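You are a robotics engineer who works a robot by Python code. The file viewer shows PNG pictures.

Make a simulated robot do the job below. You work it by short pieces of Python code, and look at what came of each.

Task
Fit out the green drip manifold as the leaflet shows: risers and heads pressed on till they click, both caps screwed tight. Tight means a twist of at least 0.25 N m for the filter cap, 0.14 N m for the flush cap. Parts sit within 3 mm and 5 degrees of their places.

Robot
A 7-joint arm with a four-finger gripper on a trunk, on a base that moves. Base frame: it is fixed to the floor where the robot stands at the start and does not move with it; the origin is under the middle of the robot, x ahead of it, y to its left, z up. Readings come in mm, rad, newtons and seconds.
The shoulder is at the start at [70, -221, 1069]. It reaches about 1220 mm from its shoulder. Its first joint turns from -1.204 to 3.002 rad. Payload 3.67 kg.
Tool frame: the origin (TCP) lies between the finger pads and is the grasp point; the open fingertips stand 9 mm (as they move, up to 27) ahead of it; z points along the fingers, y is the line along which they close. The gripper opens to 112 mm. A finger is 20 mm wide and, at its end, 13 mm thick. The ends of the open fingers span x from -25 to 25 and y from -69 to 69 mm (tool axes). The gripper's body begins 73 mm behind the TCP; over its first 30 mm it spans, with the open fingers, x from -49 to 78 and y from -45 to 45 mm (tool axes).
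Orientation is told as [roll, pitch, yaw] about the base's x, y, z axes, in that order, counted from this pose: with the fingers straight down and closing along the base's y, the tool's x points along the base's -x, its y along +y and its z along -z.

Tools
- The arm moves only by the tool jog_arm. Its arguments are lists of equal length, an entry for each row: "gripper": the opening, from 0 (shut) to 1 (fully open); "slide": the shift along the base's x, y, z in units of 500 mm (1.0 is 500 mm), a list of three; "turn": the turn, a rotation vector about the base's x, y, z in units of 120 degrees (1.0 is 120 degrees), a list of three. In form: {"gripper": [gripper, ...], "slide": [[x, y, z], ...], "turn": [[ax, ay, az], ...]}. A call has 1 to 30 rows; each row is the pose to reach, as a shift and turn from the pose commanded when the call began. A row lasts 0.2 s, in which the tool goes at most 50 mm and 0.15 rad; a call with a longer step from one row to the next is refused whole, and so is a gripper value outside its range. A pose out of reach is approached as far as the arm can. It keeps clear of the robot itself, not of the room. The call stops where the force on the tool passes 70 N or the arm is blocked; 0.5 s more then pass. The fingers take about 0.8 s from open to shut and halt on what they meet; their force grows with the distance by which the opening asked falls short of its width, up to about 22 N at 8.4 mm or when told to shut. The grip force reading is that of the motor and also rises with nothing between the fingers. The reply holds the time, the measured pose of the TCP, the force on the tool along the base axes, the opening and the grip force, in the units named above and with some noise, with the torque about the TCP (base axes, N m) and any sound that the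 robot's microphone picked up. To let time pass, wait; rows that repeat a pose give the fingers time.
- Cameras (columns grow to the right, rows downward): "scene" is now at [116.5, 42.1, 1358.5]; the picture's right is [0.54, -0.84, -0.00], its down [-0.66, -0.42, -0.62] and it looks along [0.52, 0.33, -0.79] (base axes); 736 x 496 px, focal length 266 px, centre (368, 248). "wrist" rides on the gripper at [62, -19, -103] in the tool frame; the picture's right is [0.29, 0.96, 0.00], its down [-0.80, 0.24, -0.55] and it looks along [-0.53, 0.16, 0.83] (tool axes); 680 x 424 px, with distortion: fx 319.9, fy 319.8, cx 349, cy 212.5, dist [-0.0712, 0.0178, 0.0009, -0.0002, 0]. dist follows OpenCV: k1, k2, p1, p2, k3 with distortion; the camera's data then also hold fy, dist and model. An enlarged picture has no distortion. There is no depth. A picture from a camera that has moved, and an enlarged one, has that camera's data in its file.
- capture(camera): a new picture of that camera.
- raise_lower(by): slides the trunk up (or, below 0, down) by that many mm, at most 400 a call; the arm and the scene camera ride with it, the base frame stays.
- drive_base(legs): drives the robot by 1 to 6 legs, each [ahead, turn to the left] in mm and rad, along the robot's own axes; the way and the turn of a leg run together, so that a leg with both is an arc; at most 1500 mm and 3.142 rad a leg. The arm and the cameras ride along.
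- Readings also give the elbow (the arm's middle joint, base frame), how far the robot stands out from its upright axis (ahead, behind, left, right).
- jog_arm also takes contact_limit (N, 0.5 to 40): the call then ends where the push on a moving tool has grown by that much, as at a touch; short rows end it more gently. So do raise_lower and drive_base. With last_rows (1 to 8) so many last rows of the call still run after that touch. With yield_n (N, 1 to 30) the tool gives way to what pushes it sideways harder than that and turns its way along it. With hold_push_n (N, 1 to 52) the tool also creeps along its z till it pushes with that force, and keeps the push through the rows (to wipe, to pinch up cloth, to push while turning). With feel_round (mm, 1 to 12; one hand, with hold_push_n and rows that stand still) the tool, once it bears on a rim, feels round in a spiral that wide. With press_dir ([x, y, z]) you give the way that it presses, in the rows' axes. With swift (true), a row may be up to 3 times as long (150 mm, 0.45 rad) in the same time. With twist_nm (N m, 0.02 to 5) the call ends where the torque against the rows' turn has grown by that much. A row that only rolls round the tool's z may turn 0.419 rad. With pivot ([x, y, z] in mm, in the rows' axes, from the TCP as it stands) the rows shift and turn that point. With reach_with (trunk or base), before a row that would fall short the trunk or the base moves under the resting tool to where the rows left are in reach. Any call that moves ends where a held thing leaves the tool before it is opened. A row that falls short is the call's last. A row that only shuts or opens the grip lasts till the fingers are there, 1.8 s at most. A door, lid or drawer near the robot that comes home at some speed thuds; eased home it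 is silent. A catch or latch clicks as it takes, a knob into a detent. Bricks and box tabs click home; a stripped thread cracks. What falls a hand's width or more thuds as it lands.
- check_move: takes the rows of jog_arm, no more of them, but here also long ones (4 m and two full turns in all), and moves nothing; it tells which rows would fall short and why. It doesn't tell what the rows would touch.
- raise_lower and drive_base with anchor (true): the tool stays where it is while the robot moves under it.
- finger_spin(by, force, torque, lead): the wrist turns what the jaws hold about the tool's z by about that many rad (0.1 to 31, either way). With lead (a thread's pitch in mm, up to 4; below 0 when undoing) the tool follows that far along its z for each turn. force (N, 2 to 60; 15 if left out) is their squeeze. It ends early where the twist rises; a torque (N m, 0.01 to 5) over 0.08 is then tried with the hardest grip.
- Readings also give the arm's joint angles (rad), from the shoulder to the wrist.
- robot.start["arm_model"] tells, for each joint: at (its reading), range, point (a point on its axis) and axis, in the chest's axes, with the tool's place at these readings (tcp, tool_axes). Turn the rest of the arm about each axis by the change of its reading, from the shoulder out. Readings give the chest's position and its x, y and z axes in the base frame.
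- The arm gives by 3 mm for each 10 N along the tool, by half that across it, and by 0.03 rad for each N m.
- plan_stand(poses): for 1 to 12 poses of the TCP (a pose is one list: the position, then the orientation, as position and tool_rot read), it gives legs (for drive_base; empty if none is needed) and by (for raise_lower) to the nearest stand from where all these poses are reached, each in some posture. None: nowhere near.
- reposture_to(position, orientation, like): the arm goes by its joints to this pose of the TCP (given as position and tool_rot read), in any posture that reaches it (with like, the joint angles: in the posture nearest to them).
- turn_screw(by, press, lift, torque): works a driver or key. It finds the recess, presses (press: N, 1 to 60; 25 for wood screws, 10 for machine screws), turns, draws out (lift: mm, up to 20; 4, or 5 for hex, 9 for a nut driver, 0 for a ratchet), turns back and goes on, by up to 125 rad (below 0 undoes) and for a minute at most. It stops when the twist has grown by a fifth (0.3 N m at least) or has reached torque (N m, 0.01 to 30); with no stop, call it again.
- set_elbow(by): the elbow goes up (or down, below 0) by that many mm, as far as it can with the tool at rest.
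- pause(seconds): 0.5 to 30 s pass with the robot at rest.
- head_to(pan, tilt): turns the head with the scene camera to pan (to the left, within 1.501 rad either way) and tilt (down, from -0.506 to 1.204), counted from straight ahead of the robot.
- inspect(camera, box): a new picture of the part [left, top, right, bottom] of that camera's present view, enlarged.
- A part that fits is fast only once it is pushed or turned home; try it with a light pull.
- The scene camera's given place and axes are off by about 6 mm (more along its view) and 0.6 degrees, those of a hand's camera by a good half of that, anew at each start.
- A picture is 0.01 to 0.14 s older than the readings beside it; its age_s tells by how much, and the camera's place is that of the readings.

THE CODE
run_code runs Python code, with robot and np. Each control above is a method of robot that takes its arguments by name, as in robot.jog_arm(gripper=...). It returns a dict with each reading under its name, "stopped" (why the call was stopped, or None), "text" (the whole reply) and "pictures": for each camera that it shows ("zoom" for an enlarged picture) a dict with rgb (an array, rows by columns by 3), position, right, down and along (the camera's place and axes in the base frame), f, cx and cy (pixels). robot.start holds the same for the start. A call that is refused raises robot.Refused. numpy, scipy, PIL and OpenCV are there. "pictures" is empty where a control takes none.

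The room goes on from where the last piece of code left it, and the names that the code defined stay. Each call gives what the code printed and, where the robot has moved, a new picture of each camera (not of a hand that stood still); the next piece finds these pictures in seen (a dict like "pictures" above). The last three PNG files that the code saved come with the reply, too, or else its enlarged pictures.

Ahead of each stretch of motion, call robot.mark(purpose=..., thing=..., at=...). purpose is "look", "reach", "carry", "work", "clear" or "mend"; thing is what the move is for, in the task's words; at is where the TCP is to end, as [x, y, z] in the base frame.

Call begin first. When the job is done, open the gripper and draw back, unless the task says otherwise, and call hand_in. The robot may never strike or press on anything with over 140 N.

Request:
begin()

```text
The code runs in /workdir/runs/start0.
t: 0.0
position: [685.1, -263.5, 1150.5]
tool_rot: [0.0, 0.0, -0.001]
wrist_force: [0.7, 0.9, -0.1]
wrist_torque: [-0.02, 0.02, 0.0]
grip_width: 112.0
gripper_force: 0.0
joint angles: [2.876, 0.079, -0.01, 1.778, -0.082, -1.098, 0.007]
elbow: [241.9, -263.9, 1559.9]
trunk travel left (down, up): [-517.0, 323.0]
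robot x, y, heading: [2.0, -2.3, 0.002]
stands out: [736.0, 280.0, 300.0, 342.0]
chest position: [0.3, -0.9, 1068.3]
chest axes: [[1.0, 0.0, -0.0001], [0.0, 1.0, 0.0003], [0.0001, -0.0003, 1.0]]
head pan, tilt: [0.571, 0.906]
at 0 s; pictures: scene, wrist
```

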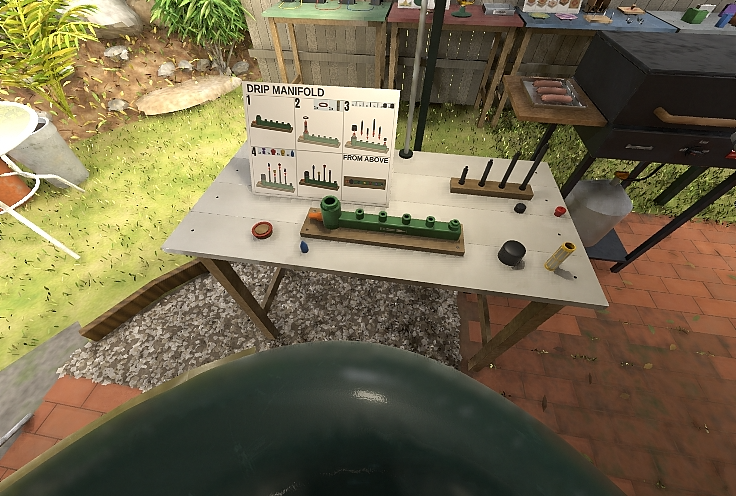

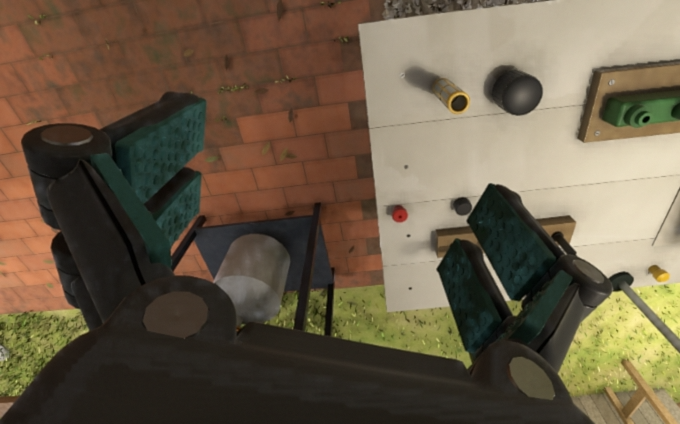

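```python
from PIL import Image
import json
print({k:(v if k not in('pictures',) else None) for k,v in robot.start.items()})
def save(p,name):
    Image.fromarray(np.asarray(p['rgb']).astype(np.uint8)).save(name)
r=robot.inspect(camera='scene',box=[240,78,405,205]); 
print(r['text']); print({k:v for k,v in r['pictures']['zoom'].items() if k!='rgb'})
save(r['pictures']['zoom'],'leaf.png')
```

```text
{'stopped': None, 'text': 't: 0.0\nposition: [685.1, -263.5, 1150.5]\ntool_rot: [0.0, 0.0, -0.001]\nwrist_force: [0.7, 0.9, -0.1]\nwrist_torque: [-0.02, 0.02, 0.0]\ngrip_width: 112.0\ngripper_force: 0.0\njoint angles: [2.876, 0.079, -0.01, 1.778, -0.082, -1.098, 0.007]\nelbow: [241.9, -263.9, 1559.9]\ntrunk travel left (down, up): [-517.0, 323.0]\nrobot x, y, heading: [2.0, -2.3, 0.002]\nstands out: [736.0, 280.0, 300.0, 342.0]\nchest position: [0.3, -0.9, 1068.3]\nchest axes: [[1.0, 0.0, -0.0001], [0.0, 1.0, 0.0003], [0.0001, -0.0003, 1.0]]\nhead pan, tilt: [0.571, 0.906]', 't': 0.0, 'position': [685.1, -263.5, 1150.5], 'tool_rot': [0.0, 0.0, -0.001], 'wrist_force': [0.7, 0.9, -0.1], 'wrist_torque': [-0.02, 0.02, 0.0], 'grip_width': 112.0, 'gripper_force': 0.0, 'joint angles': [2.876, 0.079, -0.01, 1.778, -0.082, -1.098, 0.007], 'elbow': [241.9, -263.9, 1559.9], 'trunk travel left (down, up)': [-517.0, 323.0], 'robot x, y, heading': [2.0, -2.3, 0.002], 'stands out': [736.0, 280.0, 300.0, 342.0], 'chest position': [0.3, -0.9, 1068.3], 'chest axes': [[1.0, 0.0, -0.0001], [0.0, 1.0, 0.0003], [0.0001, -0.0003, 1.0]], 'head pan, tilt': [0.571, 0.906], 'pictures': None, 'arm_model': {'at': [2.87665, 0.07941, -0.01047, 1.77814, -0.0829, -1.09851, 0.00681], 'range': [[-1.15192, 2.96706], [-0.40143, 2.56563], [-2.56563, 2.56563], [0.03491, 2.51327], [-2.86234, 2.86234], [-2.00713, 2.00713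], [-3.00197, 3.00197]], 'point': [[69.8, -135.8, 0.1], [69.8, -221.1, 0.2], [110.5, -233.5, 150.3], [240.8, -262.6, 490.9], [394.1, -264.6, 453.5], [684.8, -262.7, 305.0], [684.8, -262.7, 250.0]], 'axis': [[0.0, -1.0, 0.0003], [0.9652, -0.0001, -0.2617], [0.2608, -0.079, 0.9621], [0.0309, 0.9968, 0.0735], [0.8905, 0.0059, -0.4549], [0.0068, -1.0, 0.0003], [0.0001, -0.0003, -1.0]], 'slides': [False, False, False, False, False, False, False], 'tcp': [684.8, -262.7, 83.5], 'tool_axes': [[-1.0, 0.0001, -0.0001], [0.0001, 1.0, -0.0003], [0.0001, -0.0003, -1.0]]}}
3.91 times; it has an f, cx and cy of its own
{'position': array([ 116.5,   42.1, 1358.5]), 'right': array([ 5.399e-01, -8.417e-01, -3.000e-04]), 'down': array([-0.6621, -0.4245, -0.6176]), 'along': array([ 0.5197,  0.3337, -0.7865]), 'f': 1040.7, 'cx': 545.7, 'cy': 663.9, 'age_s': 0.044}
at 0 s; pictures: leaf.png
```

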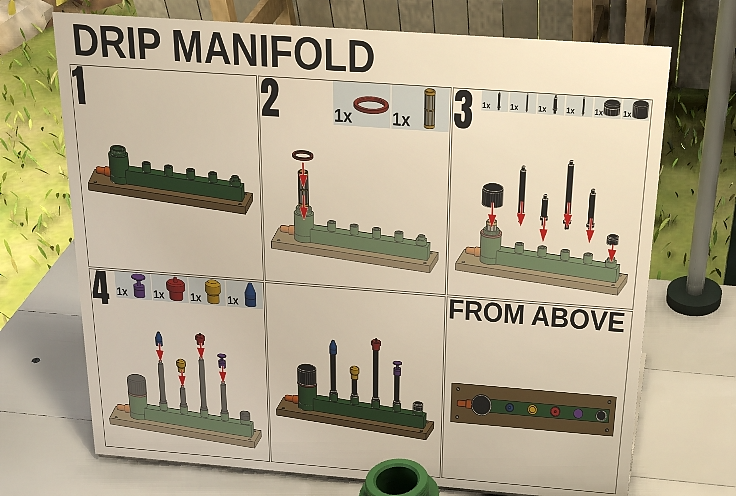

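```python
def zoom(cam,box,name=None):
    r=robot.inspect(camera=cam,box=box); p=r['pictures']['zoom']
    if name: save(p,name)
    return p
z1=zoom('scene',[290,94,346,148],'a.png')
z2=zoom('scene',[338,94,398,156],'b.png')
z3=zoom('scene',[248,140,345,200],'c.png')
```

```text
at 0 s; pictures: a.png, b.png, c.png
```

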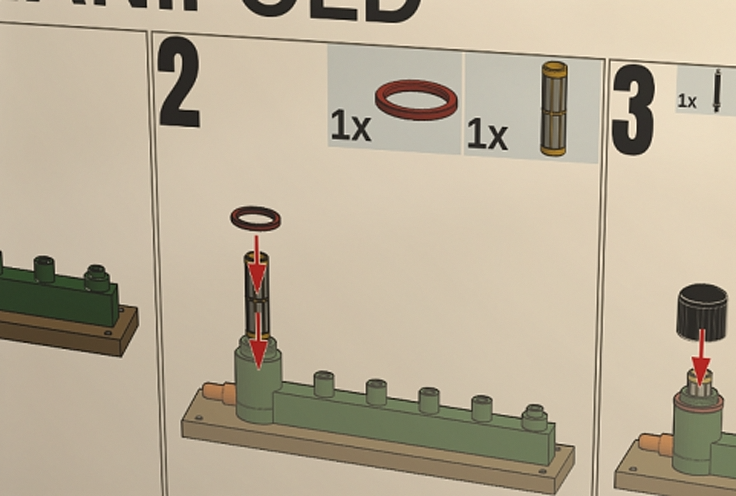

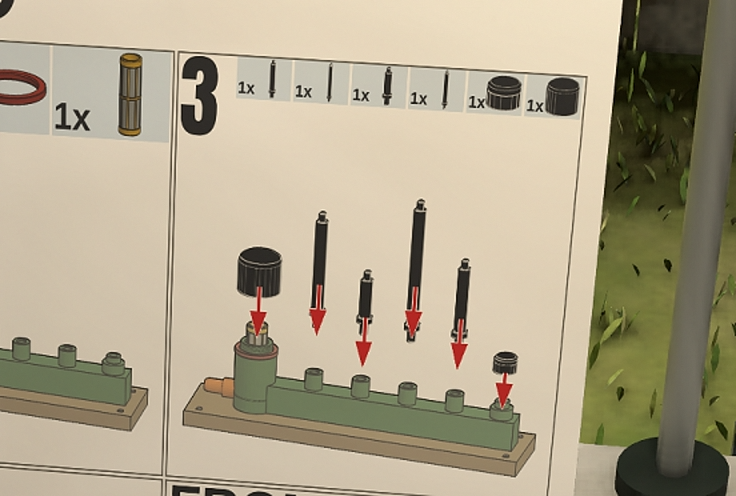

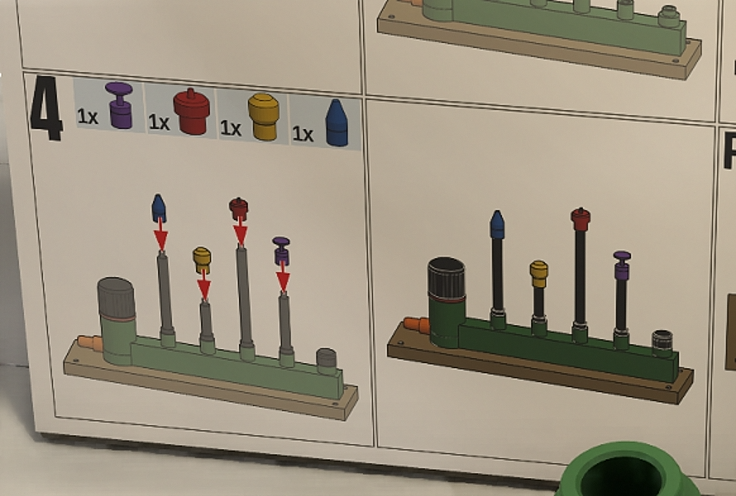

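```python
z4=zoom('scene',[240,185,362,267],'a.png')
z5=zoom('scene',[355,190,477,272],'b.png')
z6=zoom('scene',[440,140,582,236],'c.png')
```

```text
at 0 s; pictures: a.png, b.png, c.png
```

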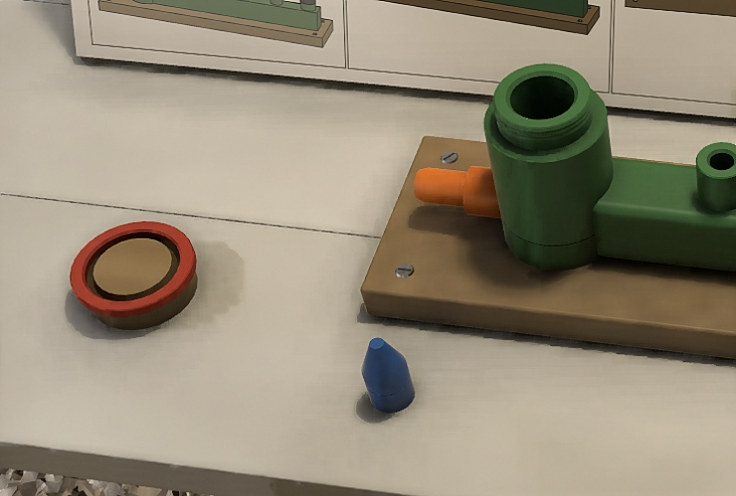

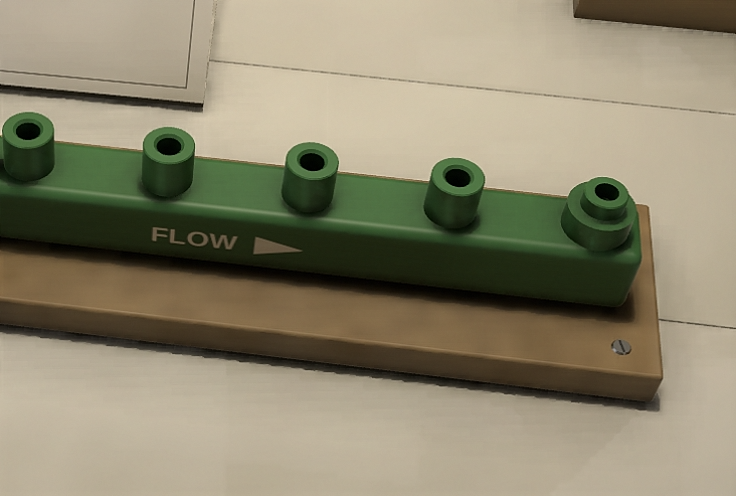

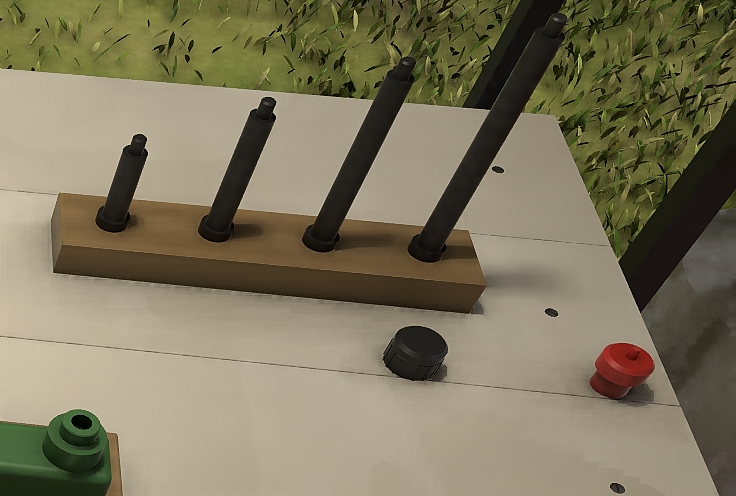

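```python
z7=zoom('scene',[485,215,607,297],'a.png')
z8=zoom('wrist',[540,190,680,320],'b.png')
z9=zoom('scene',[150,120,330,270],'c.png')
for c in ('scene','wrist'):
    print({k:v for k,v in robot.start['pictures'][c].items() if k!='rgb'})
print({k:v for k,v in z8.items() if k!='rgb'})
```

```text
{'position': array([ 116.5,   42.1, 1358.5]), 'right': array([ 5.399e-01, -8.417e-01, -3.000e-04]), 'down': array([-0.6621, -0.4245, -0.6176]), 'along': array([ 0.5197,  0.3337, -0.7865]), 'f': 266.5, 'cx': 368.0, 'cy': 248.0, 'age_s': 0.044}
{'position': array([ 623.7, -283.6, 1253.5]), 'right': array([-2.880e-01,  9.576e-01, -5.000e-04]), 'down': array([0.7975, 0.2402, 0.5534]), 'along': array([ 0.5301,  0.159 , -0.8329]), 'f': 319.9, 'cx': 349.0, 'cy': 212.5, 'fy': 319.8, 'dist': array([-0.0712,  0.0178,  0.0009, -0.0002,  0.    ]), 'model': 'radial', 'age_s': 0.05}
{'position': array([ 623.7, -283.6, 1253.5]), 'right': array([-2.880e-01,  9.576e-01, -5.000e-04]), 'down': array([0.7975, 0.2402, 0.5534]), 'along': array([ 0.5301,  0.159 , -0.8329]), 'f': 976.2, 'cx': -467.9, 'cy': 74.1, 'age_s': 0.05}
at 0 s; pictures: a.png, b.png, c.png
```

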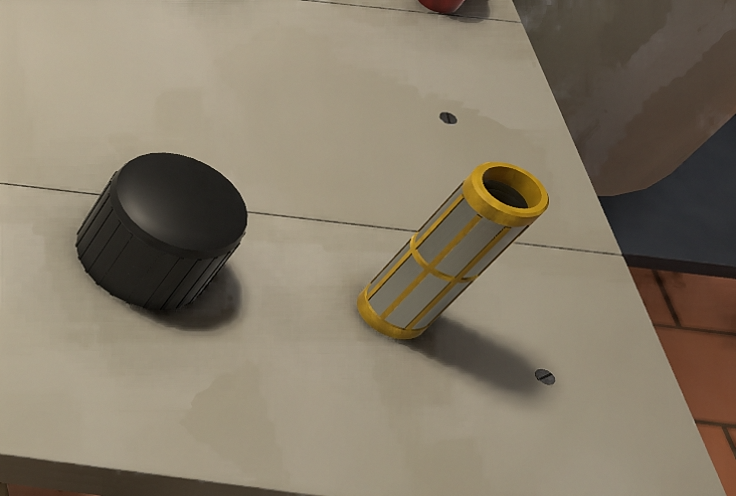

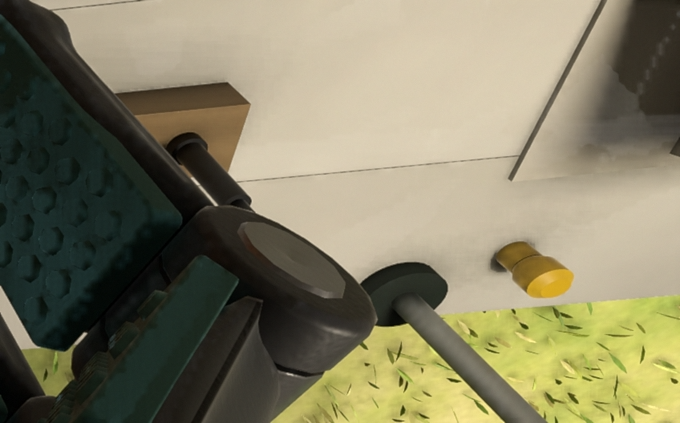

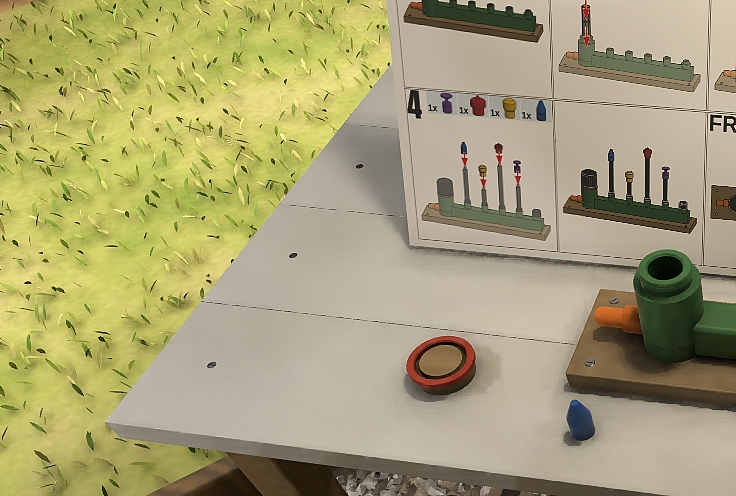

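```python
import cv2
from scipy.spatial.transform import Rotation as Rot
def ray(p,u,v):
    if 'dist' in p and p.get('dist') is not None:
        K=np.array([[p['f'],0,p['cx']],[0,p.get('fy',p['f']),p['cy']],[0,0,1]])
        x,y=cv2.undistortPoints(np.array([[[u,v]]],float),K,np.array(p['dist'],float))[0,0]
    else:
        x,y=(u-p['cx'])/p['f'],(v-p['cy'])/p['f']
    d=np.array(p['along'])+x*np.array(p['right'])+y*np.array(p['down'])
    return np.array(p['position'],float),d/np.linalg.norm(d)
def onz(p,u,v,z):
    o,d=ray(p,u,v); return o+d*(z-o[2])/d[2]
def tri(*obs):
    A=np.zeros((3,3));b=np.zeros(3);R=[]
    for p,u,v in obs:
        o,d=ray(p,u,v);M=np.eye(3)-np.outer(d,d);A+=M;b+=M@o;R.append((o,M))
    X=np.linalg.solve(A,b)
    return X.round(1),[round(float(np.linalg.norm(M@(X-o))),1) for o,M in R]
def proj(p,X):
    X=np.atleast_2d(np.array(X,float))-np.array(p['position'])
    x=X@np.array(p['right']);y=X@np.array(p['down']);z=X@np.array(p['along'])
    x=x/z;y=y/z
    if p.get('dist') is not None:
        k1,k2,p1,p2,k3=p['dist'];r2=x*x+y*y;k=1+k1*r2+k2*r2*r2+k3*r2**3
        x,y=x*k+2*p1*x*y+p2*(r2+2*x*x),y*k+p1*(r2+2*y*y)+2*p2*x*y
    return np.stack([p['cx']+p['f']*x,p['cy']+p.get('fy',p['f'])*y],1)
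S0=robot.start['pictures']['scene'];W0=robot.start['pictures']['wrist']
w1=zoom('wrist',[350,10,560,141],'a.png')
w2=zoom('wrist',[360,150,570,320],'b.png')
w3=zoom('wrist',[560,50,680,150],'c.png')
```

```text
at 0 s; pictures: a.png, b.png, c.png
```

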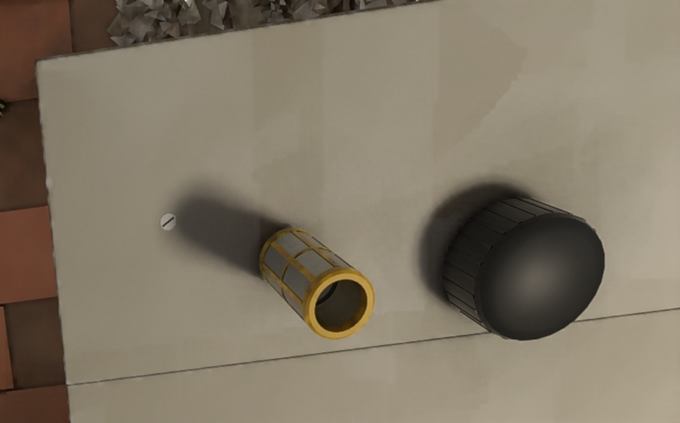

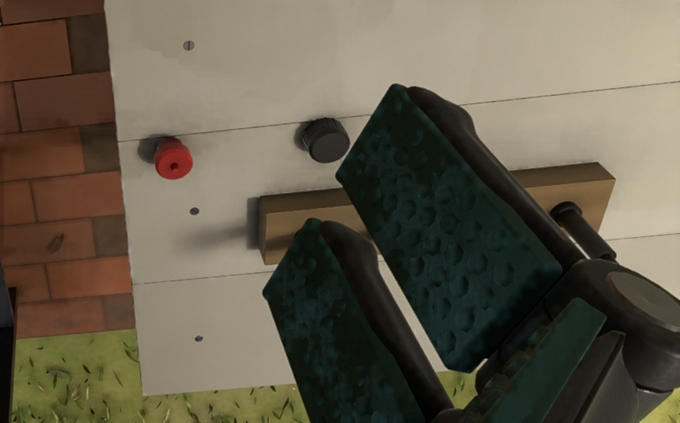

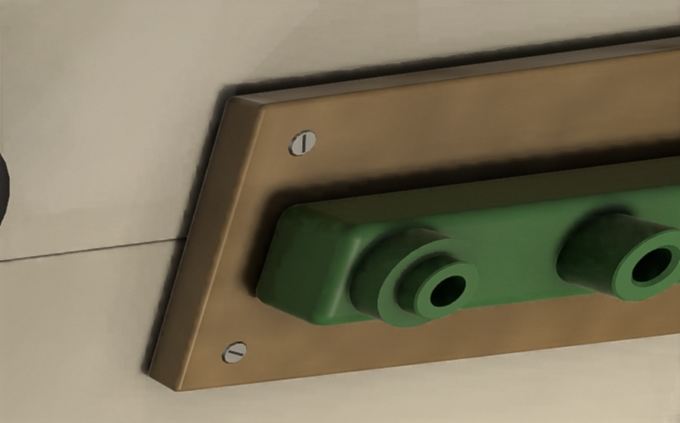

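```python
pairs={'screw1':((z7,545,377),(w1,168,222)),
'screw2':((z7,448,118),(w2,189,45)),
'screw3':((z6,551,312.5),(w2,194,211)),
'screw4':((z6,497.5,169.5),(w2,199,339)),
'filtertop':((z7,512.5,186.5),(w1,340,305)),
'redtip':((z6,636,350),(w2,175,167)),
'flushneck':((z5,605.5,190.5),(w3,448,291)),
'port4':((z5,457.5,175.5),(w3,652,265)),
'boardscrew':((z5,621,346.5),(w3,302.5,143)),
'flushcap':((z6,420,344),(w2,329,146)),
'corner':((S0,608.5,305),(w1,37,61))}
for k,v in pairs.items(): print(k,*tri(*v))
```

```text
screw1 [ 678.5 -194.8  805.6] [1.7, 1.7]
screw2 [ 800.8 -139.1  808.9] [0.2, 0.2]
screw3 [924.  -83.7 810. ] [1.8, 1.8]
screw4 [1046.5  -28.2  811.7] [2.9, 2.9]
filtertop [ 677.2 -138.2  889.5] [0.2, 0.2]
redtip [ 874.9 -122.2  838.3] [2.1, 2.1]
flushneck [624.4 107.6 873.3] [2.1, 2.1]
port4 [600.2 163.  871.9] [2.5, 2.5]
boardscrew [598.8  76.2 819.2] [1.1, 1.1]
flushcap [838.6 -23.9 822.2] [1.7, 1.7]
corner [ 637.8 -267.7  805.7] [1.2, 1.2]
at 0 s; pictures: none, as the robot has not moved
```

```python
T=807
print('ports',[onz(z5,*uv,872).round(1) for uv in [(28,129),(169,144.5),(311.5,160),(457.5,175.5),(605.5,190.5)]])
for z in (890,900,910): print('filter neck',onz(z4,542,95,z).round(1))
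for z in (815,820,825): print('ring',onz(z4,133,267,z).round(1))
print('blue base',onz(z4,393,396,T))
print('yellow base',onz(z8,512,257,T))
print('pole base',onz(z8,403,290,T+8), onz(S0,406,153,T+8))
print('riser bases',[onz(z6,*uv,T+22).round(1) for uv in [(113,220),(216,230),(320.5,240),(427,250)]])
print('cap base',onz(z7,140,262,T), 'cap top',tri((z7,181,202),(w1,541,277)))
print('table corners',[onz(S0,*uv,T).round() for uv in [(162,248),(608,305),(547,162),(245,143)]])
print('leaflet bottom',[onz(S0,*uv,T).round() for uv in [(252,194),(388,207)]])
for z in (1000,1030,1060): print('leaflet top',z,[onz(S0,*uv,z).round() for uv in [(242,81),(400,90)]])
print(onz(z8,511,180,T),onz(z8,606,0,T))
z10=zoom('scene',[330,0,530,170],'a.png')
z11=zoom('wrist',[560,140,680,424],'b.png')
```

```text
ports [array([528.6, 332.5, 872. ]), array([553.3, 276.4, 872. ]), array([577.9, 220.8, 872. ]), array([602.9, 164.8, 872. ]), array([628.2, 109.2, 872. ])]
filter neck [504.3 408.8 890. ]
filter neck [496. 401. 900.]
filter neck [487.7 393.2 910. ]
ring [374.  553.2 815. ]
ring [371.6 548.5 820. ]
ring [369.2 543.8 825. ]
blue base [385.20938649 409.77144135 807.        ]
yellow base [862.59497674 429.38375366 807.        ]
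pole base [900.96820656 374.14921971 815.        ] [915.55851119 392.35714788 815.        ]
riser bases [array([843.6, 160.6, 829. ]), array([868. , 105.1, 829. ]), array([892.5,  49.6, 829. ]), array([917.2,  -6.2, 829. ])]
cap base [645.90128531 -43.36725035 807.        ] cap top (array([650.5, -44.3, 842.7]), [0.8, 0.8])
table corners [array([188., 733., 807.]), array([ 635., -267.,  807.]), array([1146.,  -47.,  807.]), array([656., 945., 807.])]
leaflet bottom [array([466., 698., 807.]), array([645., 310., 807.])]
leaflet top 1000 [array([ 726.,  938., 1000.]), array([ 950.,  455., 1000.])]
leaflet top 1030 [array([ 675.,  863., 1030.]), array([ 880.,  421., 1030.])]
leaflet top 1060 [array([ 624.,  788., 1060.]), array([ 810.,  386., 1060.])]
[812.963984   377.63682902 807.        ] [701.60083766 325.46818989 807.        ]
at 0 s; pictures: a.png, b.png
```

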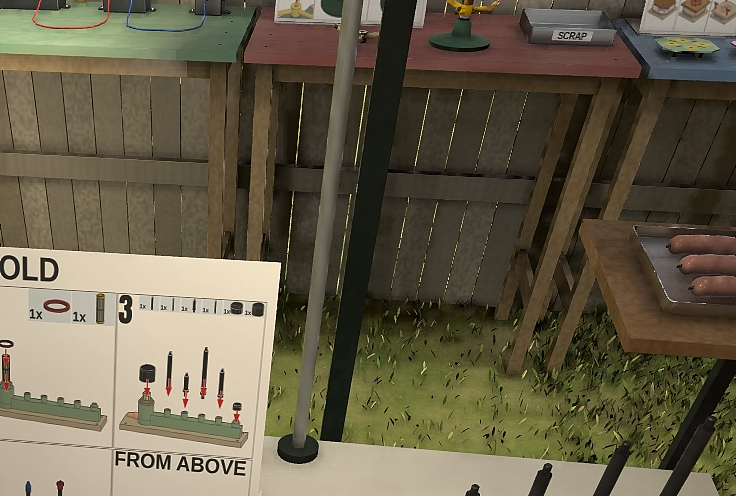

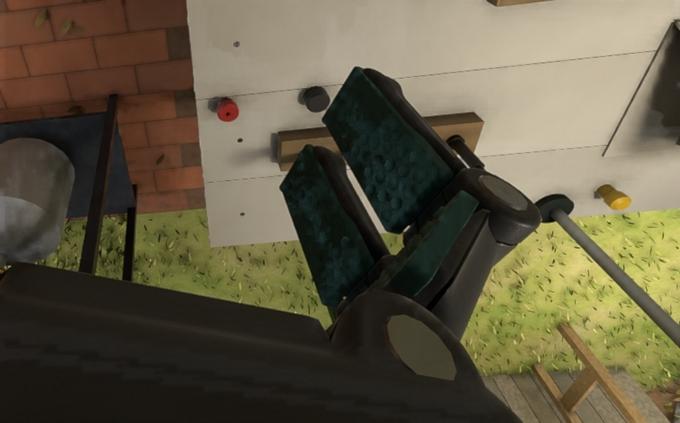

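```python
w4=zoom('wrist',[0,70,300,340],'a.png')
w5=zoom('wrist',[400,170,660,400],'b.png')
z12=zoom('scene',[338,150,398,200],'c.png')
r=robot.capture(camera='scene'); print(r.keys()); print(r['text'])
```

```text
dict_keys(['stopped', 'text', 'taken', 'pictures'])
taken
at 0 s; pictures: a.png, b.png, c.png
```

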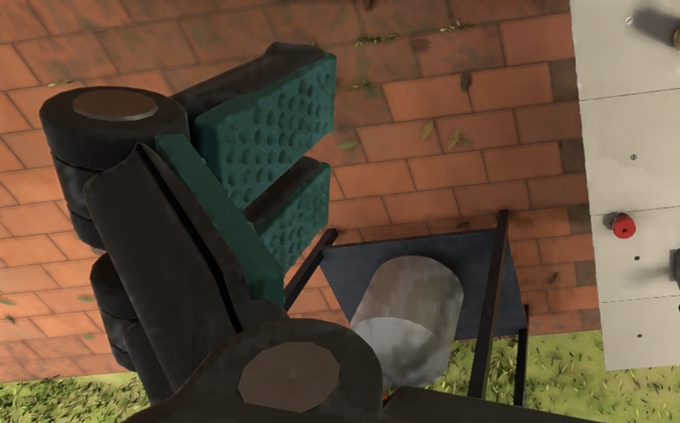

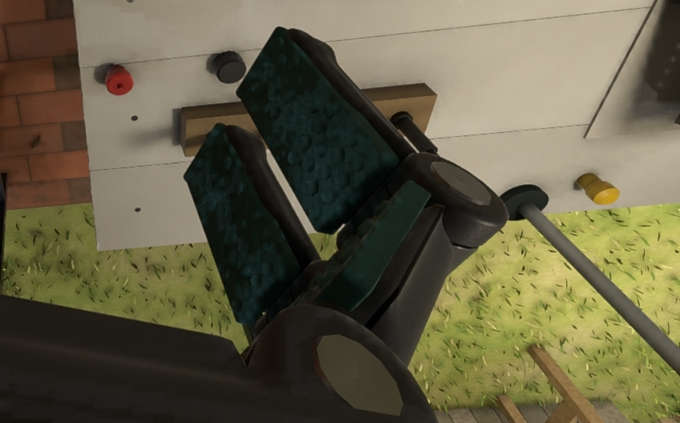

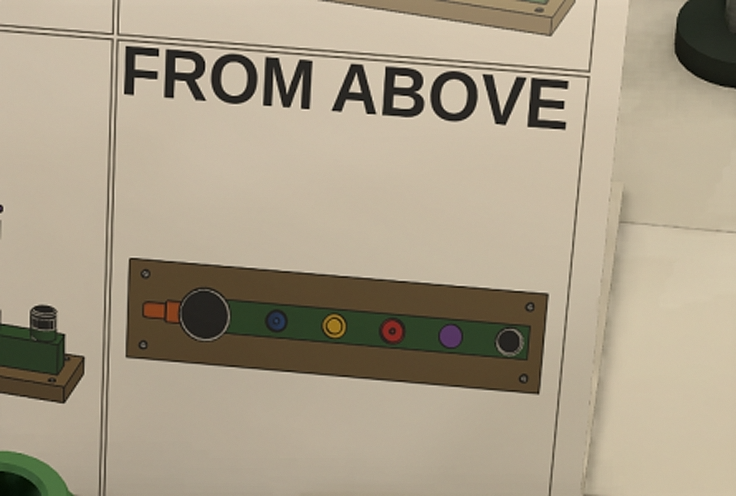

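```python
R0=np.diag([-1.,1,-1])
def Rtool(rpy): return Rot.from_euler('xyz',rpy).as_matrix()@R0
P0=np.array(robot.start['position']);Rt0=Rtool(robot.start['tool_rot'])
def tool_on_y(p,u,v,y,P,R):
    o,d=ray(p,u,v);o=R.T@(o-P);d=R.T@d
    return (o+d*(y-o[1])/d[1]).round(1)
for uv in [(278,27),(236,92),(320,232),(218,125),(184,176),(240,325)]: print('R',tool_on_y(w5,*uv,56,P0,Rt0))
for uv in [(336,55),(333,130),(218,125),(330,167),(328,224),(245,208)]: print('L',tool_on_y(w4,*uv,-56,P0,Rt0))
def height_on(p,u,v,xy):
    o,d=ray(p,u,v);t=((np.array(xy[:2])-o[:2])@d[:2])/(d[:2]@d[:2]);return (o+t*d).round(1)
def dia(p,a,b,z): return np.linalg.norm(onz(p,*a,z)-onz(p,*b,z)).round(1)
rb=[onz(z6,*uv,T+22) for uv in [(113,220),(216,230),(320.5,240),(427,250)]]
for b,uv in zip(rb,[(139.5,139),(268,102),(407.5,62),(558,19)]): print(height_on(z6,*uv,b))
print('filter',dia(w1,(306,305),(375,305),889.5))
print('cap',dia(w1,(478,290),(603,262),842))
print('ring',dia(z4,(100,230),(168,305),822),dia(z4,(71,275),(196,260),822),dia(z4,(86,275),(181,260),822))
print('neck',dia(z4,(495,95),(589,95),900),dia(z4,(510,95),(574,95),900),dia(z4,(485,120),(607,120),888))
print('port',dia(z5,(285,160),(338,160),872),dia(z5,(298,161),(325,161),872))
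print('flush neck',dia(z5,(583,190),(628,192),872))
print('flush cap',dia(z6,(393,343),(447,345),822))
print('red',dia(z6,(604,358),(654,360),832))
print('blue',dia(z4,(372,398),(414,392),T),height_on(z4,376,343,onz(z4,393,396,T)))
```

```text
R [17.3 56.  16.2]
R [-3.4 56.  16.9]
R [ -1.6  56.  -31.9]
R [-14.2  56.   15.9]
R [-35.1  56.   16.9]
R [-32.7  56.  -32.1]
L [ 24.7 -56.   -1.7]
L [  7.2 -56.   -1.3]
L [ 25.9 -56.  -43.3]
L [ -2.3 -56.   -2.1]
L [-19.7 -56.   -1.7]
L [  9.  -56.  -38.4]
[843.5 161.2 886.1]
[867.9 105.7 916.5]
[892.5  50.  946.9]
[917.3  -5.5 976.8]
filter 25.7
cap 49.6
ring 61.6 54.7 41.5
neck 39.6 27.0 52.0
port 22.5 11.4
flush neck 18.6
flush cap 29.9
red 26.7
blue 18.0 [384.9 410.  843.2]
at 0 s; pictures: none, as the robot has not moved
```

```python
w6=zoom('wrist',[120,85,280,215],'a.png')
w7=zoom('wrist',[405,175,565,285],'b.png')
print(w6['f'],w7['f'])
print(robot.check_move(gripper=[0.5],slide=[[0,0.25,-0.4]],turn=[[0,0,0.2]])['text'])
```

```text
996.0 1191.0
every row is in reach
at 0 s; pictures: scene, wrist, a.png, b.png
```

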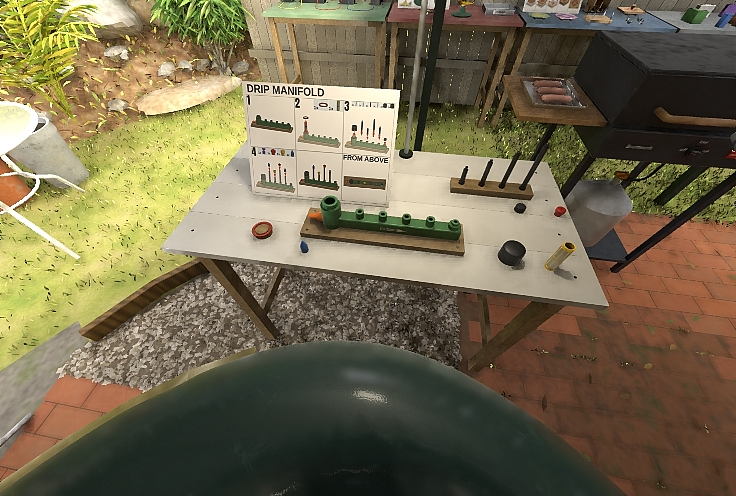

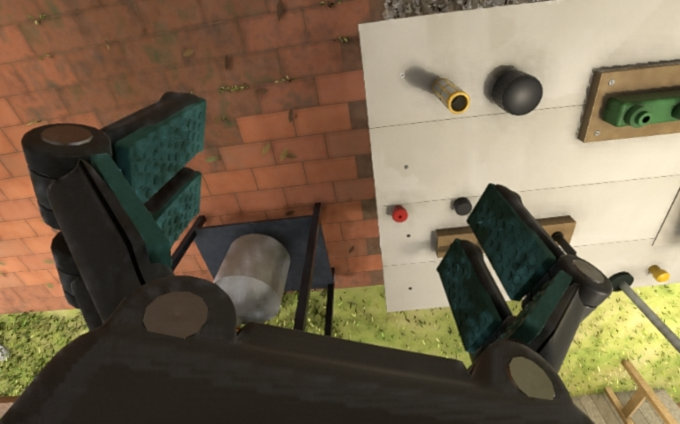

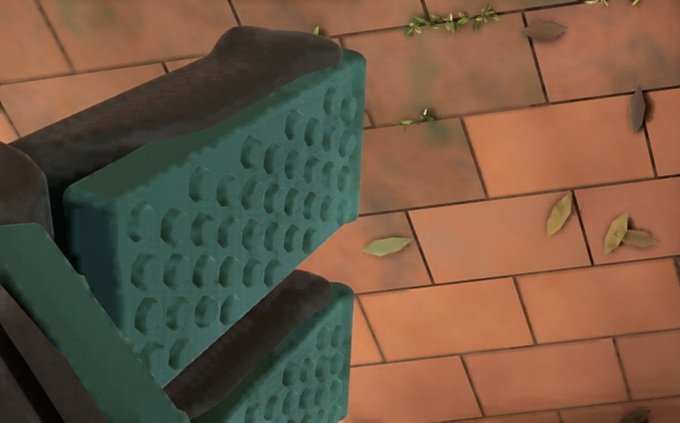

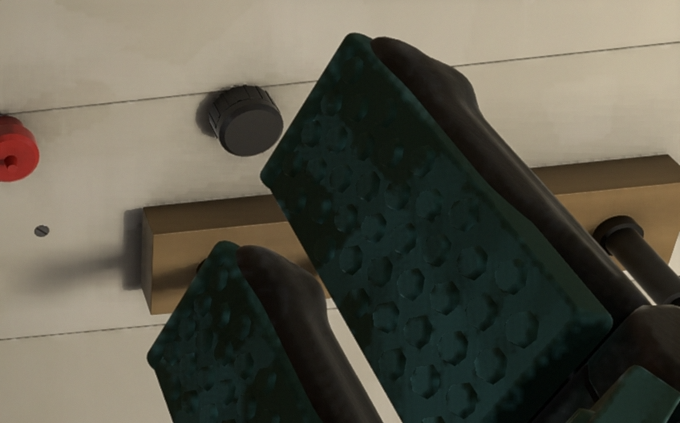

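```python
from scipy.optimize import least_squares
CAL={'s':np.zeros(6),'w':np.zeros(6)}
def fix(p,kind,cal=None):
    c=CAL[kind] if cal is None else cal
    B=np.stack([p['right'],p['down'],p['along']],1).astype(float)
    U,_,Vt=np.linalg.svd(B);B=U@Vt
    q={k:v for k,v in p.items()}
    q['position']=np.array(p['position'])+B@c[:3]
    B2=B@Rot.from_rotvec(c[3:]).as_matrix()
    q['right'],q['down'],q['along']=B2.T
    return q
def kind(p): return 's' if p['rgb'].shape[1]==736 else 'w'
def F(p): return fix(p,kind(p))
OBS=[]  # name,pic,u,v,sigma(px)
def add(name,p,u,v,s=1.0): OBS.append((name,p,u,v,s))
for k,v in pairs.items():
    for p,u,vv in v: add(k,p,u,vv,2 if k in('redtip','flushcap') else 1)
FING=[(w6,366,60,-1,0),(w6,359,219,-1,1),(w6,353,294,-1,2),(w6,347,417,-1,3),
      (w7,349,31,1,0),(w7,259,177,1,1),(w7,218,240,1,2),(w7,146,358,1,3)]
def BA(verbose=True):
    names=sorted({o[0] for o in OBS if sum(1 for q in OBS if q[0]==o[0])>1})
    X0=[tri(*[(F(p),u,v) for n,p,u,v,s in OBS if n==k])[0] for k in names]
    def res(x):
        cal={'s':x[:6],'w':x[6:12]};fg=x[12:16];X=x[16:].reshape(-1,3);r=[]
        r+=list(x[:3]/[4,4,7])+list(x[3:6]/0.008)+list(x[6:9]/[3,3,4.5])+list(x[9:12]/0.005)
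        r+=list((fg-[24.9,5,9.3,56])/[0.4,0.5,0.6,0.4])
        for p,u,v,sy,i in FING:
            Pt=np.array([[fg[0],fg[1],-fg[1],-fg[0]][i],sy*fg[3],fg[2]])
            r+=list((proj(fix(p,'w',cal['w']),P0+Rt0@Pt)[0]-[u,v])/3)
        for n,p,u,v,s in OBS:
            if n in names:
                k=kind(p);sg=np.hypot(s,p['f']*0.0006)
                r+=list((proj(fix(p,k,cal[k]),X[names.index(n)])[0]-[u,v])/sg)
        return np.array(r)
    x0=np.concatenate([CAL['s'],CAL['w'],[25,5,9,56],np.ravel(X0)])
    sol=least_squares(res,x0,loss='soft_l1',f_scale=2,x_scale='jac')
    x=sol.x;CAL['s']=x[:6];CAL['w']=x[6:12]
    sd=np.sqrt(np.diag(np.linalg.inv(sol.jac.T@sol.jac)))
    PT={n:x[16+3*i:19+3*i] for i,n in enumerate(names)}
    if verbose:
        np.set_printoptions(suppress=True,precision=4,linewidth=150)
        print('scene',x[:6],sd[:6]);print('wrist',x[6:12],sd[6:12]);print('fing',x[12:16],'rms',np.sqrt(np.mean(sol.fun**2)), 'fres',sol.fun[16:32].round(1))
        for i,n in enumerate(names):
            e=[np.linalg.norm(proj(F(p),PT[n])[0]-[u,v]).round(1) for m,p,u,v,s in OBS if m==n]
            print(n,PT[n].round(1),sd[16+3*i:19+3*i].round(1),[float(a) for a in e])
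    return PT
PT=BA()

# ---- motion helpers
ST={'P':P0.copy(),'R':Rot.from_euler('xyz',[0,0,0]),'g':112.0}
LOG=[]
def show(r):
    print({k:r.get(k) for k in('t','position','tool_rot','wrist_force','wrist_torque','grip_width','gripper_force','joint angles','stopped')})
    known=('t:','position:','tool_rot:','wrist_force:','wrist_torque:','grip_width:','gripper_force:','joint angles:','elbow:','trunk travel','robot x','stands out','chest ','head pan')
    ex=[l for l in r['text'].split('\n') if not l.startswith(known)]
    if ex: print('   >>',ex)
def rows_to_args(rows):
    return dict(gripper=[float(np.clip(g/112,0,1)) for P,R,g in rows],
        slide=[((np.array(P)-ST['P'])/500).tolist() for P,R,g in rows],
        turn=[((R*ST['R'].inv()).as_rotvec()/np.radians(120)).tolist() for P,R,g in rows])
def run_rows(rows,quiet=False,**kw):
    global last
    r=robot.jog_arm(**rows_to_args(rows),**kw);last=r;LOG.append({k:v for k,v in r.items() if k!='pictures'})
    if r['stopped'] or 'hold_push_n' in kw or 'yield_n' in kw:
        ST['P']=np.array(r['position'],float);ST['R']=Rot.from_euler('xyz',r['tool_rot'])
    else:
        ST['P']=np.array(rows[-1][0],float);ST['R']=rows[-1][1]
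    ST['g']=rows[-1][2]
    if not quiet: show(r)
    return r
def Y(yaw): return Rot.from_euler('z',yaw)
def plan(wps,R=None,g=None,vmax=46,acc=16,blend=40,gspan=(0,0.8),rspan=(0,1),wmax=0.14):
    pts=[ST['P']]+[np.array(w,float) for w in wps];path=[pts[0]]
    for i in range(1,len(pts)-1):
        a,b,c=pts[i-1:i+2];la=np.linalg.norm(a-b);lc=np.linalg.norm(c-b)
        p0=b+(a-b)/la*min(blend,la*0.5);p2=b+(c-b)/lc*min(blend,lc*0.5)
        for t in np.linspace(0,1,12): path.append((1-t)**2*p0+2*t*(1-t)*b+t*t*p2)
    path.append(pts[-1]);path=np.array(path)
    s=np.r_[0,np.cumsum(np.linalg.norm(np.diff(path,axis=0),axis=1))];L=max(s[-1],1e-6)
    Ra=ST['R'];Rb=Ra if R is None else R;rv=(Rb*Ra.inv()).as_rotvec();ga=ST['g'];gb=ga if g is None else g
    for n in range(1,200):
        k=np.arange(n);w=np.minimum(np.minimum(k+0.6,n-k-0.5)*acc,vmax);f=np.cumsum(w)/w.sum()
        fr=np.clip((f-rspan[0])/(rspan[1]-rspan[0]),0,1)
        if w.sum()>=L and np.max(np.diff(np.r_[0,fr]))*np.linalg.norm(rv)<=wmax: break
    fg=np.clip((f-gspan[0])/(gspan[1]-gspan[0]),0,1)
    return [(np.array([np.interp(a*L,s,path[:,j]) for j in range(3)]),Rot.from_rotvec(rv*b)*Ra,ga+(gb-ga)*c) for a,b,c in zip(f,fr,fg)]
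def go(wps,R=None,g=None,kw={},**k):
    rows=plan(wps,R,g,**k)
    while rows:
        r=run_rows(rows[:30],quiet=len(rows)>30,**kw);rows=rows[30:]
        if r['stopped']:
            if rows: show(r)
            break
    return r
def grip(g): return run_rows([(ST['P'],ST['R'],g)])
def mark(purpose,thing,at): robot.mark(purpose=purpose,thing=thing,at=[float(a) for a in at])
YAW=0.42
print(len(plan([[676,-137,1000],[676,-137,960]],Y(YAW),50)))
```

```text
scene [-0.5141  2.6188 10.4225 -0.0041 -0.0058 -0.0027] [3.9109 2.8402 5.355  0.0048 0.0069 0.0035]
wrist [ 5.1245 -2.0637 -3.0777  0.0023  0.0028 -0.0012] [0.7296 0.66   1.0119 0.0042 0.0046 0.002 ]
fing [24.8907  5.0722  9.2168 56.0147] rms 0.42809881073875894 fres [ 0.  -0.2 -0.4  0.6  0.3 -0.3  0.2  0.4 -0.2  0.   0.  -0.5  0.1  0.4  0.3 -0.4]
boardscrew [591.1  81.9 817.7] [1.8 3.8 5. ] [0.5, 0.3]
corner [ 632.8 -261.8  797.5] [1.6 1.3 6.5] [1.4, 0.3]
filtertop [ 672.5 -130.2  882.4] [1.5 1.8 4.3] [0.2, 0.2]
flushcap [834.9 -15.3 814.1] [3.9 3.5 6.2] [0.3, 0.3]
flushneck [616.6 113.2 871.3] [1.7 3.9 4.4] [0.3, 0.2]
port4 [592.  167.5 870.9] [1.8 4.5 4.6] [0.5, 0.3]
redtip [ 874.9 -113.6  827.2] [4.6 2.6 6.5] [1.2, 1.4]
screw1 [ 674.1 -187.4  798.3] [1.8 1.7 5.6] [1.0, 0.8]
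screw2 [ 798.5 -131.   799.2] [3.1 2.3 6.2] [0.2, 0.2]
screw3 [923.9 -74.8 798.9] [5.2 3.1 7. ] [0.1, 0.0]
screw4 [1048.   -18.4  799.9] [7.7 4.2 7.8] [0.1, 0.1]
8
at 0 s; pictures: none, as the robot has not moved
```

```python
mark('reach','filter screen',[672.5,-130,896])
r=go([[672.5,-130,1010],[672.5,-130,950]],Y(YAW),50)
print(r['pictures'].keys())
```

```text
{'t': 2.2, 'position': [673.2, -129.5, 952.2], 'tool_rot': [0.0, 0.0, 0.422], 'wrist_force': [0.5, 0.8, -0.7], 'wrist_torque': [-0.02, -0.02, 0.0], 'grip_width': 49.7, 'gripper_force': 0.0, 'joint angles': [2.658, 0.009, 0.195, 1.96, -0.148, -0.714, -0.138], 'stopped': None}
   >> ["joints allow a turn about the tool's z of: [1.222, -3.665]"]
dict_keys([])
at 2 s; pictures: scene, wrist
```

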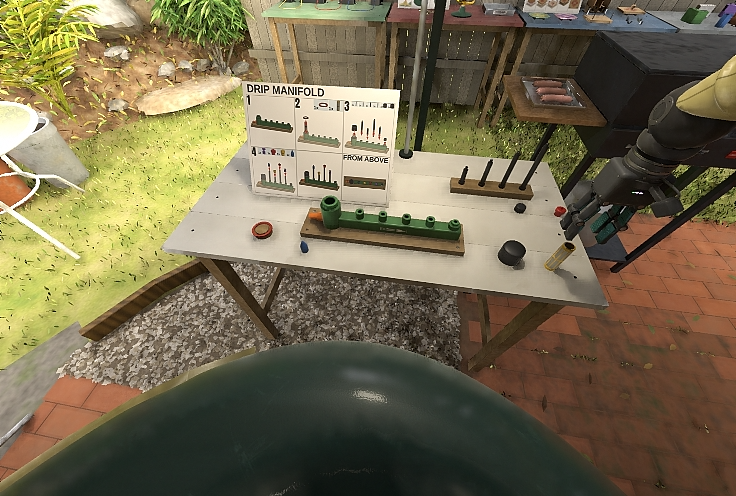

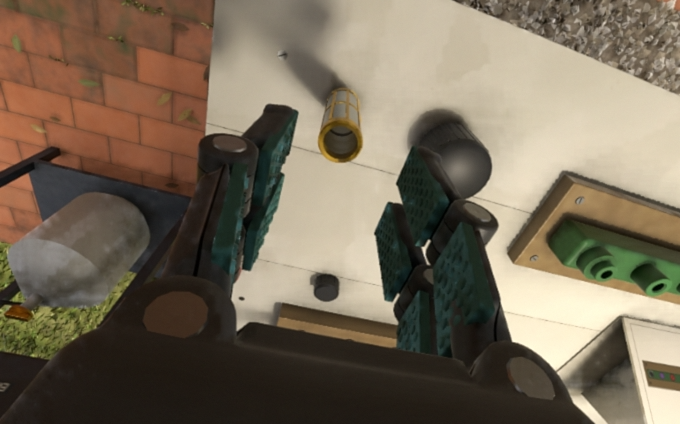

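```python
W1=seen['wrist'];S1=seen['scene']
wa=zoom('wrist',[255,40,425,170],'a.png')
wb=zoom('wrist',[515,185,680,310],'b.png')
wc=zoom('wrist',[225,255,355,335],'c.png')
for p in (W1,wa,wb,wc,S1): print(p['position'],p['along'],p['f'])
```

```text
[ 623.9 -171.5 1054.4] [ 0.4189  0.364  -0.8319] 319.9
[ 623.9 -171.5 1054.4] [ 0.4189  0.364  -0.8319] 1005.2
[ 623.9 -171.5 1054.4] [ 0.4189  0.364  -0.8319] 1015.9
[ 623.9 -171.5 1054.4] [ 0.4189  0.364  -0.8319] 1642.5
[ 116.3   42.1 1358.5] [ 0.5198  0.3337 -0.7864] 266.5
at 2 s; pictures: a.png, b.png, c.png
```

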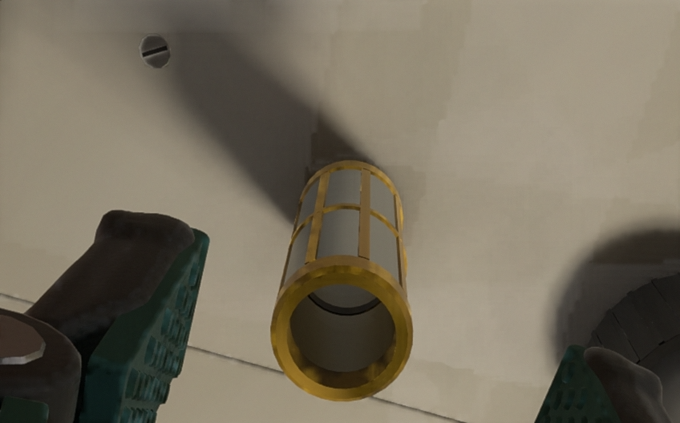

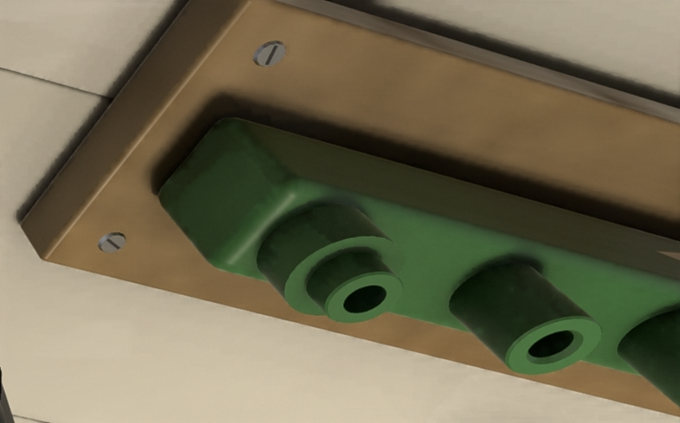

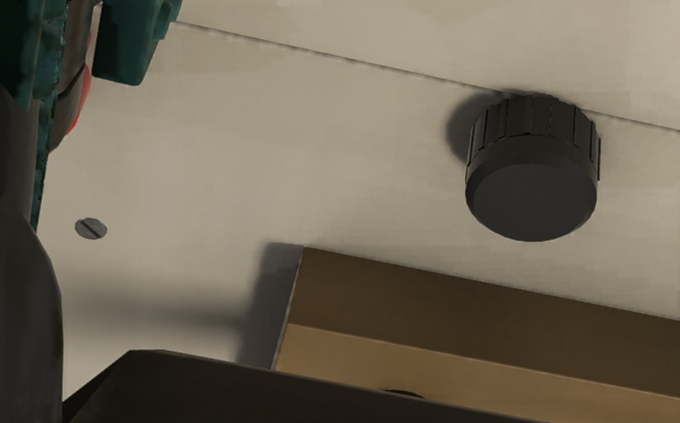

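```python
add('screw1',wa,155.5,51.5);add('filtertop',wa,342,334.5,1.5)
add('boardscrew',wb,270.5,54);add('boardscrew2',wb,112,243);add('boardscrew2',w3,235.5,353)
add('flushneck',wb,364.5,297);add('port4',wb,556,345,1.5);add('screw3',wc,91,228.5)
add('flushcap',wc,531,201,2);add('flushcap',w7,251,132,2)
add('rackc1',wc,287.5,324,1.5);add('rackc1',w7,152.5,234,1.5);add('rackc1',z6,485.5,285,1.5)
add('screw3',w7,41.5,231)
PT=BA()
def circ(c,r,n=72):
    a=np.linspace(0,2*np.pi,n);return np.array(c)+r*np.stack([np.cos(a),np.sin(a),0*a],1)
def overlay(p,circs,name,gam=1.0,pts=()):
    im=(255*(np.asarray(p['rgb'])/255.)**gam).astype(np.uint8).copy()
    for c,r in circs:
        uv=proj(F(p),circ(c,r,48))-0.5
        for a in uv: cv2.circle(im,(int(round(a[0])),int(round(a[1]))),0,(0,255,255),-1)
    for X in pts:
        a=proj(F(p),X)[0];cv2.drawMarker(im,(int(a[0]),int(a[1])),(255,0,255),cv2.MARKER_CROSS,9,1)
    Image.fromarray(im).save(name)
ft=PT['filtertop']
overlay(wa,[(ft,12.5),([ft[0],ft[1],PT['screw1'][2]],12.5)],'a.png')
zs=zoom('scene',[540,150,700,280],'b.png')
```

```text
scene [ 0.5412  1.6301  6.9801 -0.006  -0.0118 -0.001 ] [2.8665 2.2124 2.9143 0.0033 0.0039 0.0025]
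wrist [ 4.4374 -1.5438 -3.1325  0.0065  0.0074 -0.0003] [0.2942 0.4131 1.0127 0.0016 0.0017 0.0017]
fing [24.8654  5.0656  9.252  56.0768] rms 0.4940066129121316 fres [ 0.3 -0.3 -0.4  0.6  0.3 -0.3 -0.1  0.5 -0.3  0.1  0.  -0.5  0.1  0.4  0.3 -0.4]
boardscrew [588.7  83.6 818.1] [0.5 1.1 1.3] [0.7, 0.3, 0.1]
boardscrew2 [654.8 116.2 815.3] [0.7 3.2 3. ] [0.5, 0.5]
corner [ 631.  -260.9  796. ] [0.7 0.6 3.5] [1.6, 0.3]
filtertop [ 671.1 -129.1  881.6] [0.5 0.5 1.5] [0.4, 0.4, 0.4]
flushcap [834.1 -12.9 813.6] [1.3 1.2 1.8] [2.4, 1.4, 1.3, 0.3]
flushneck [614.4 114.8 871.4] [0.6 1.1 1.2] [0.8, 0.9, 0.9]
port4 [589.5 168.8 872.1] [0.7 1.3 1.2] [0.6, 1.4, 2.1]
rackc1 [895.6 -32.  818.3] [1.5 1.1 1.8] [0.3, 0.9, 0.4]
redtip [ 873.9 -111.7  825. ] [2.3 1.2 2.4] [1.3, 1.5]
screw1 [ 672.6 -186.2  796.9] [0.6 0.4 1.7] [0.8, 0.6, 0.4]
screw2 [ 797.2 -129.3  797.4] [1.1 0.8 1.7] [0.1, 0.1]
screw3 [922.8 -72.4 796.4] [1.4 1.  1.7] [0.7, 0.4, 0.7, 0.5]
screw4 [1047.4  -15.9  797.1] [2.5 1.6 2.4] [0.1, 0.1]
at 2 s; pictures: a.png, b.png
```

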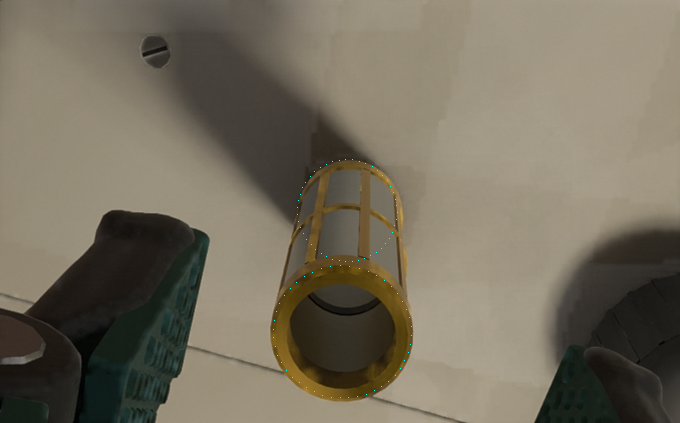

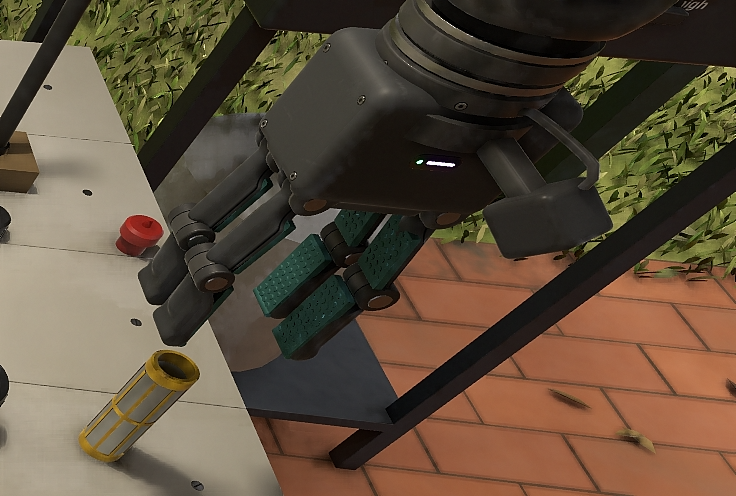

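```python
T=796.5
def TP(r=None):
    r=r or last; return np.array(r['position'],float),Rtool(r['tool_rot'])
P,R=TP()
print(tool_on_y(F(wa),210,237,-24.85,P,R),tool_on_y(F(wa),181,374,-24.85,P,R),tool_on_y(F(wa),569,344,24.85,P,R))
print([tool_on_y(F(zs),*uv,-24.85,P,R) for uv in[(254,289),(266,317),(273,331),(286,359)]])
print('ports',[onz(F(z5),*uv,871.7).round(1) for uv in [(28,129),(169,144.5),(311.5,160),(457.5,175.5),(605.5,190.5)]])
for z in (895,900,905): print('filter neck',onz(F(z4),542,95,z).round(1))
zb=zoom('scene',[305,188,365,232],'a.png')
zr=zoom('scene',[240,212,290,246],'b.png')
zl=zoom('scene',[342,118,372,148],'c.png')
```

```text
[ 14.7 -24.8  61.7] [-10.9 -24.8  63.3] [27.9 24.8 19.3]
[array([-25.6, -24.9,  29.9]), array([ -5.1, -24.9,  30.7]), array([  5.3, -24.9,  30.5]), array([ 25.1, -24.9,  30.7])]
ports [array([516.9, 333.5, 871.7]), array([541.1, 278.5, 871.7]), array([565.3, 223.9, 871.7]), array([589.8, 169.2, 871.7]), array([614.5, 114.8, 871.7])]
filter neck [488.5 404.2 895. ]
filter neck [484.4 400.2 900. ]
filter neck [480.4 396.3 905. ]
at 2 s; pictures: a.png, b.png, c.png
```

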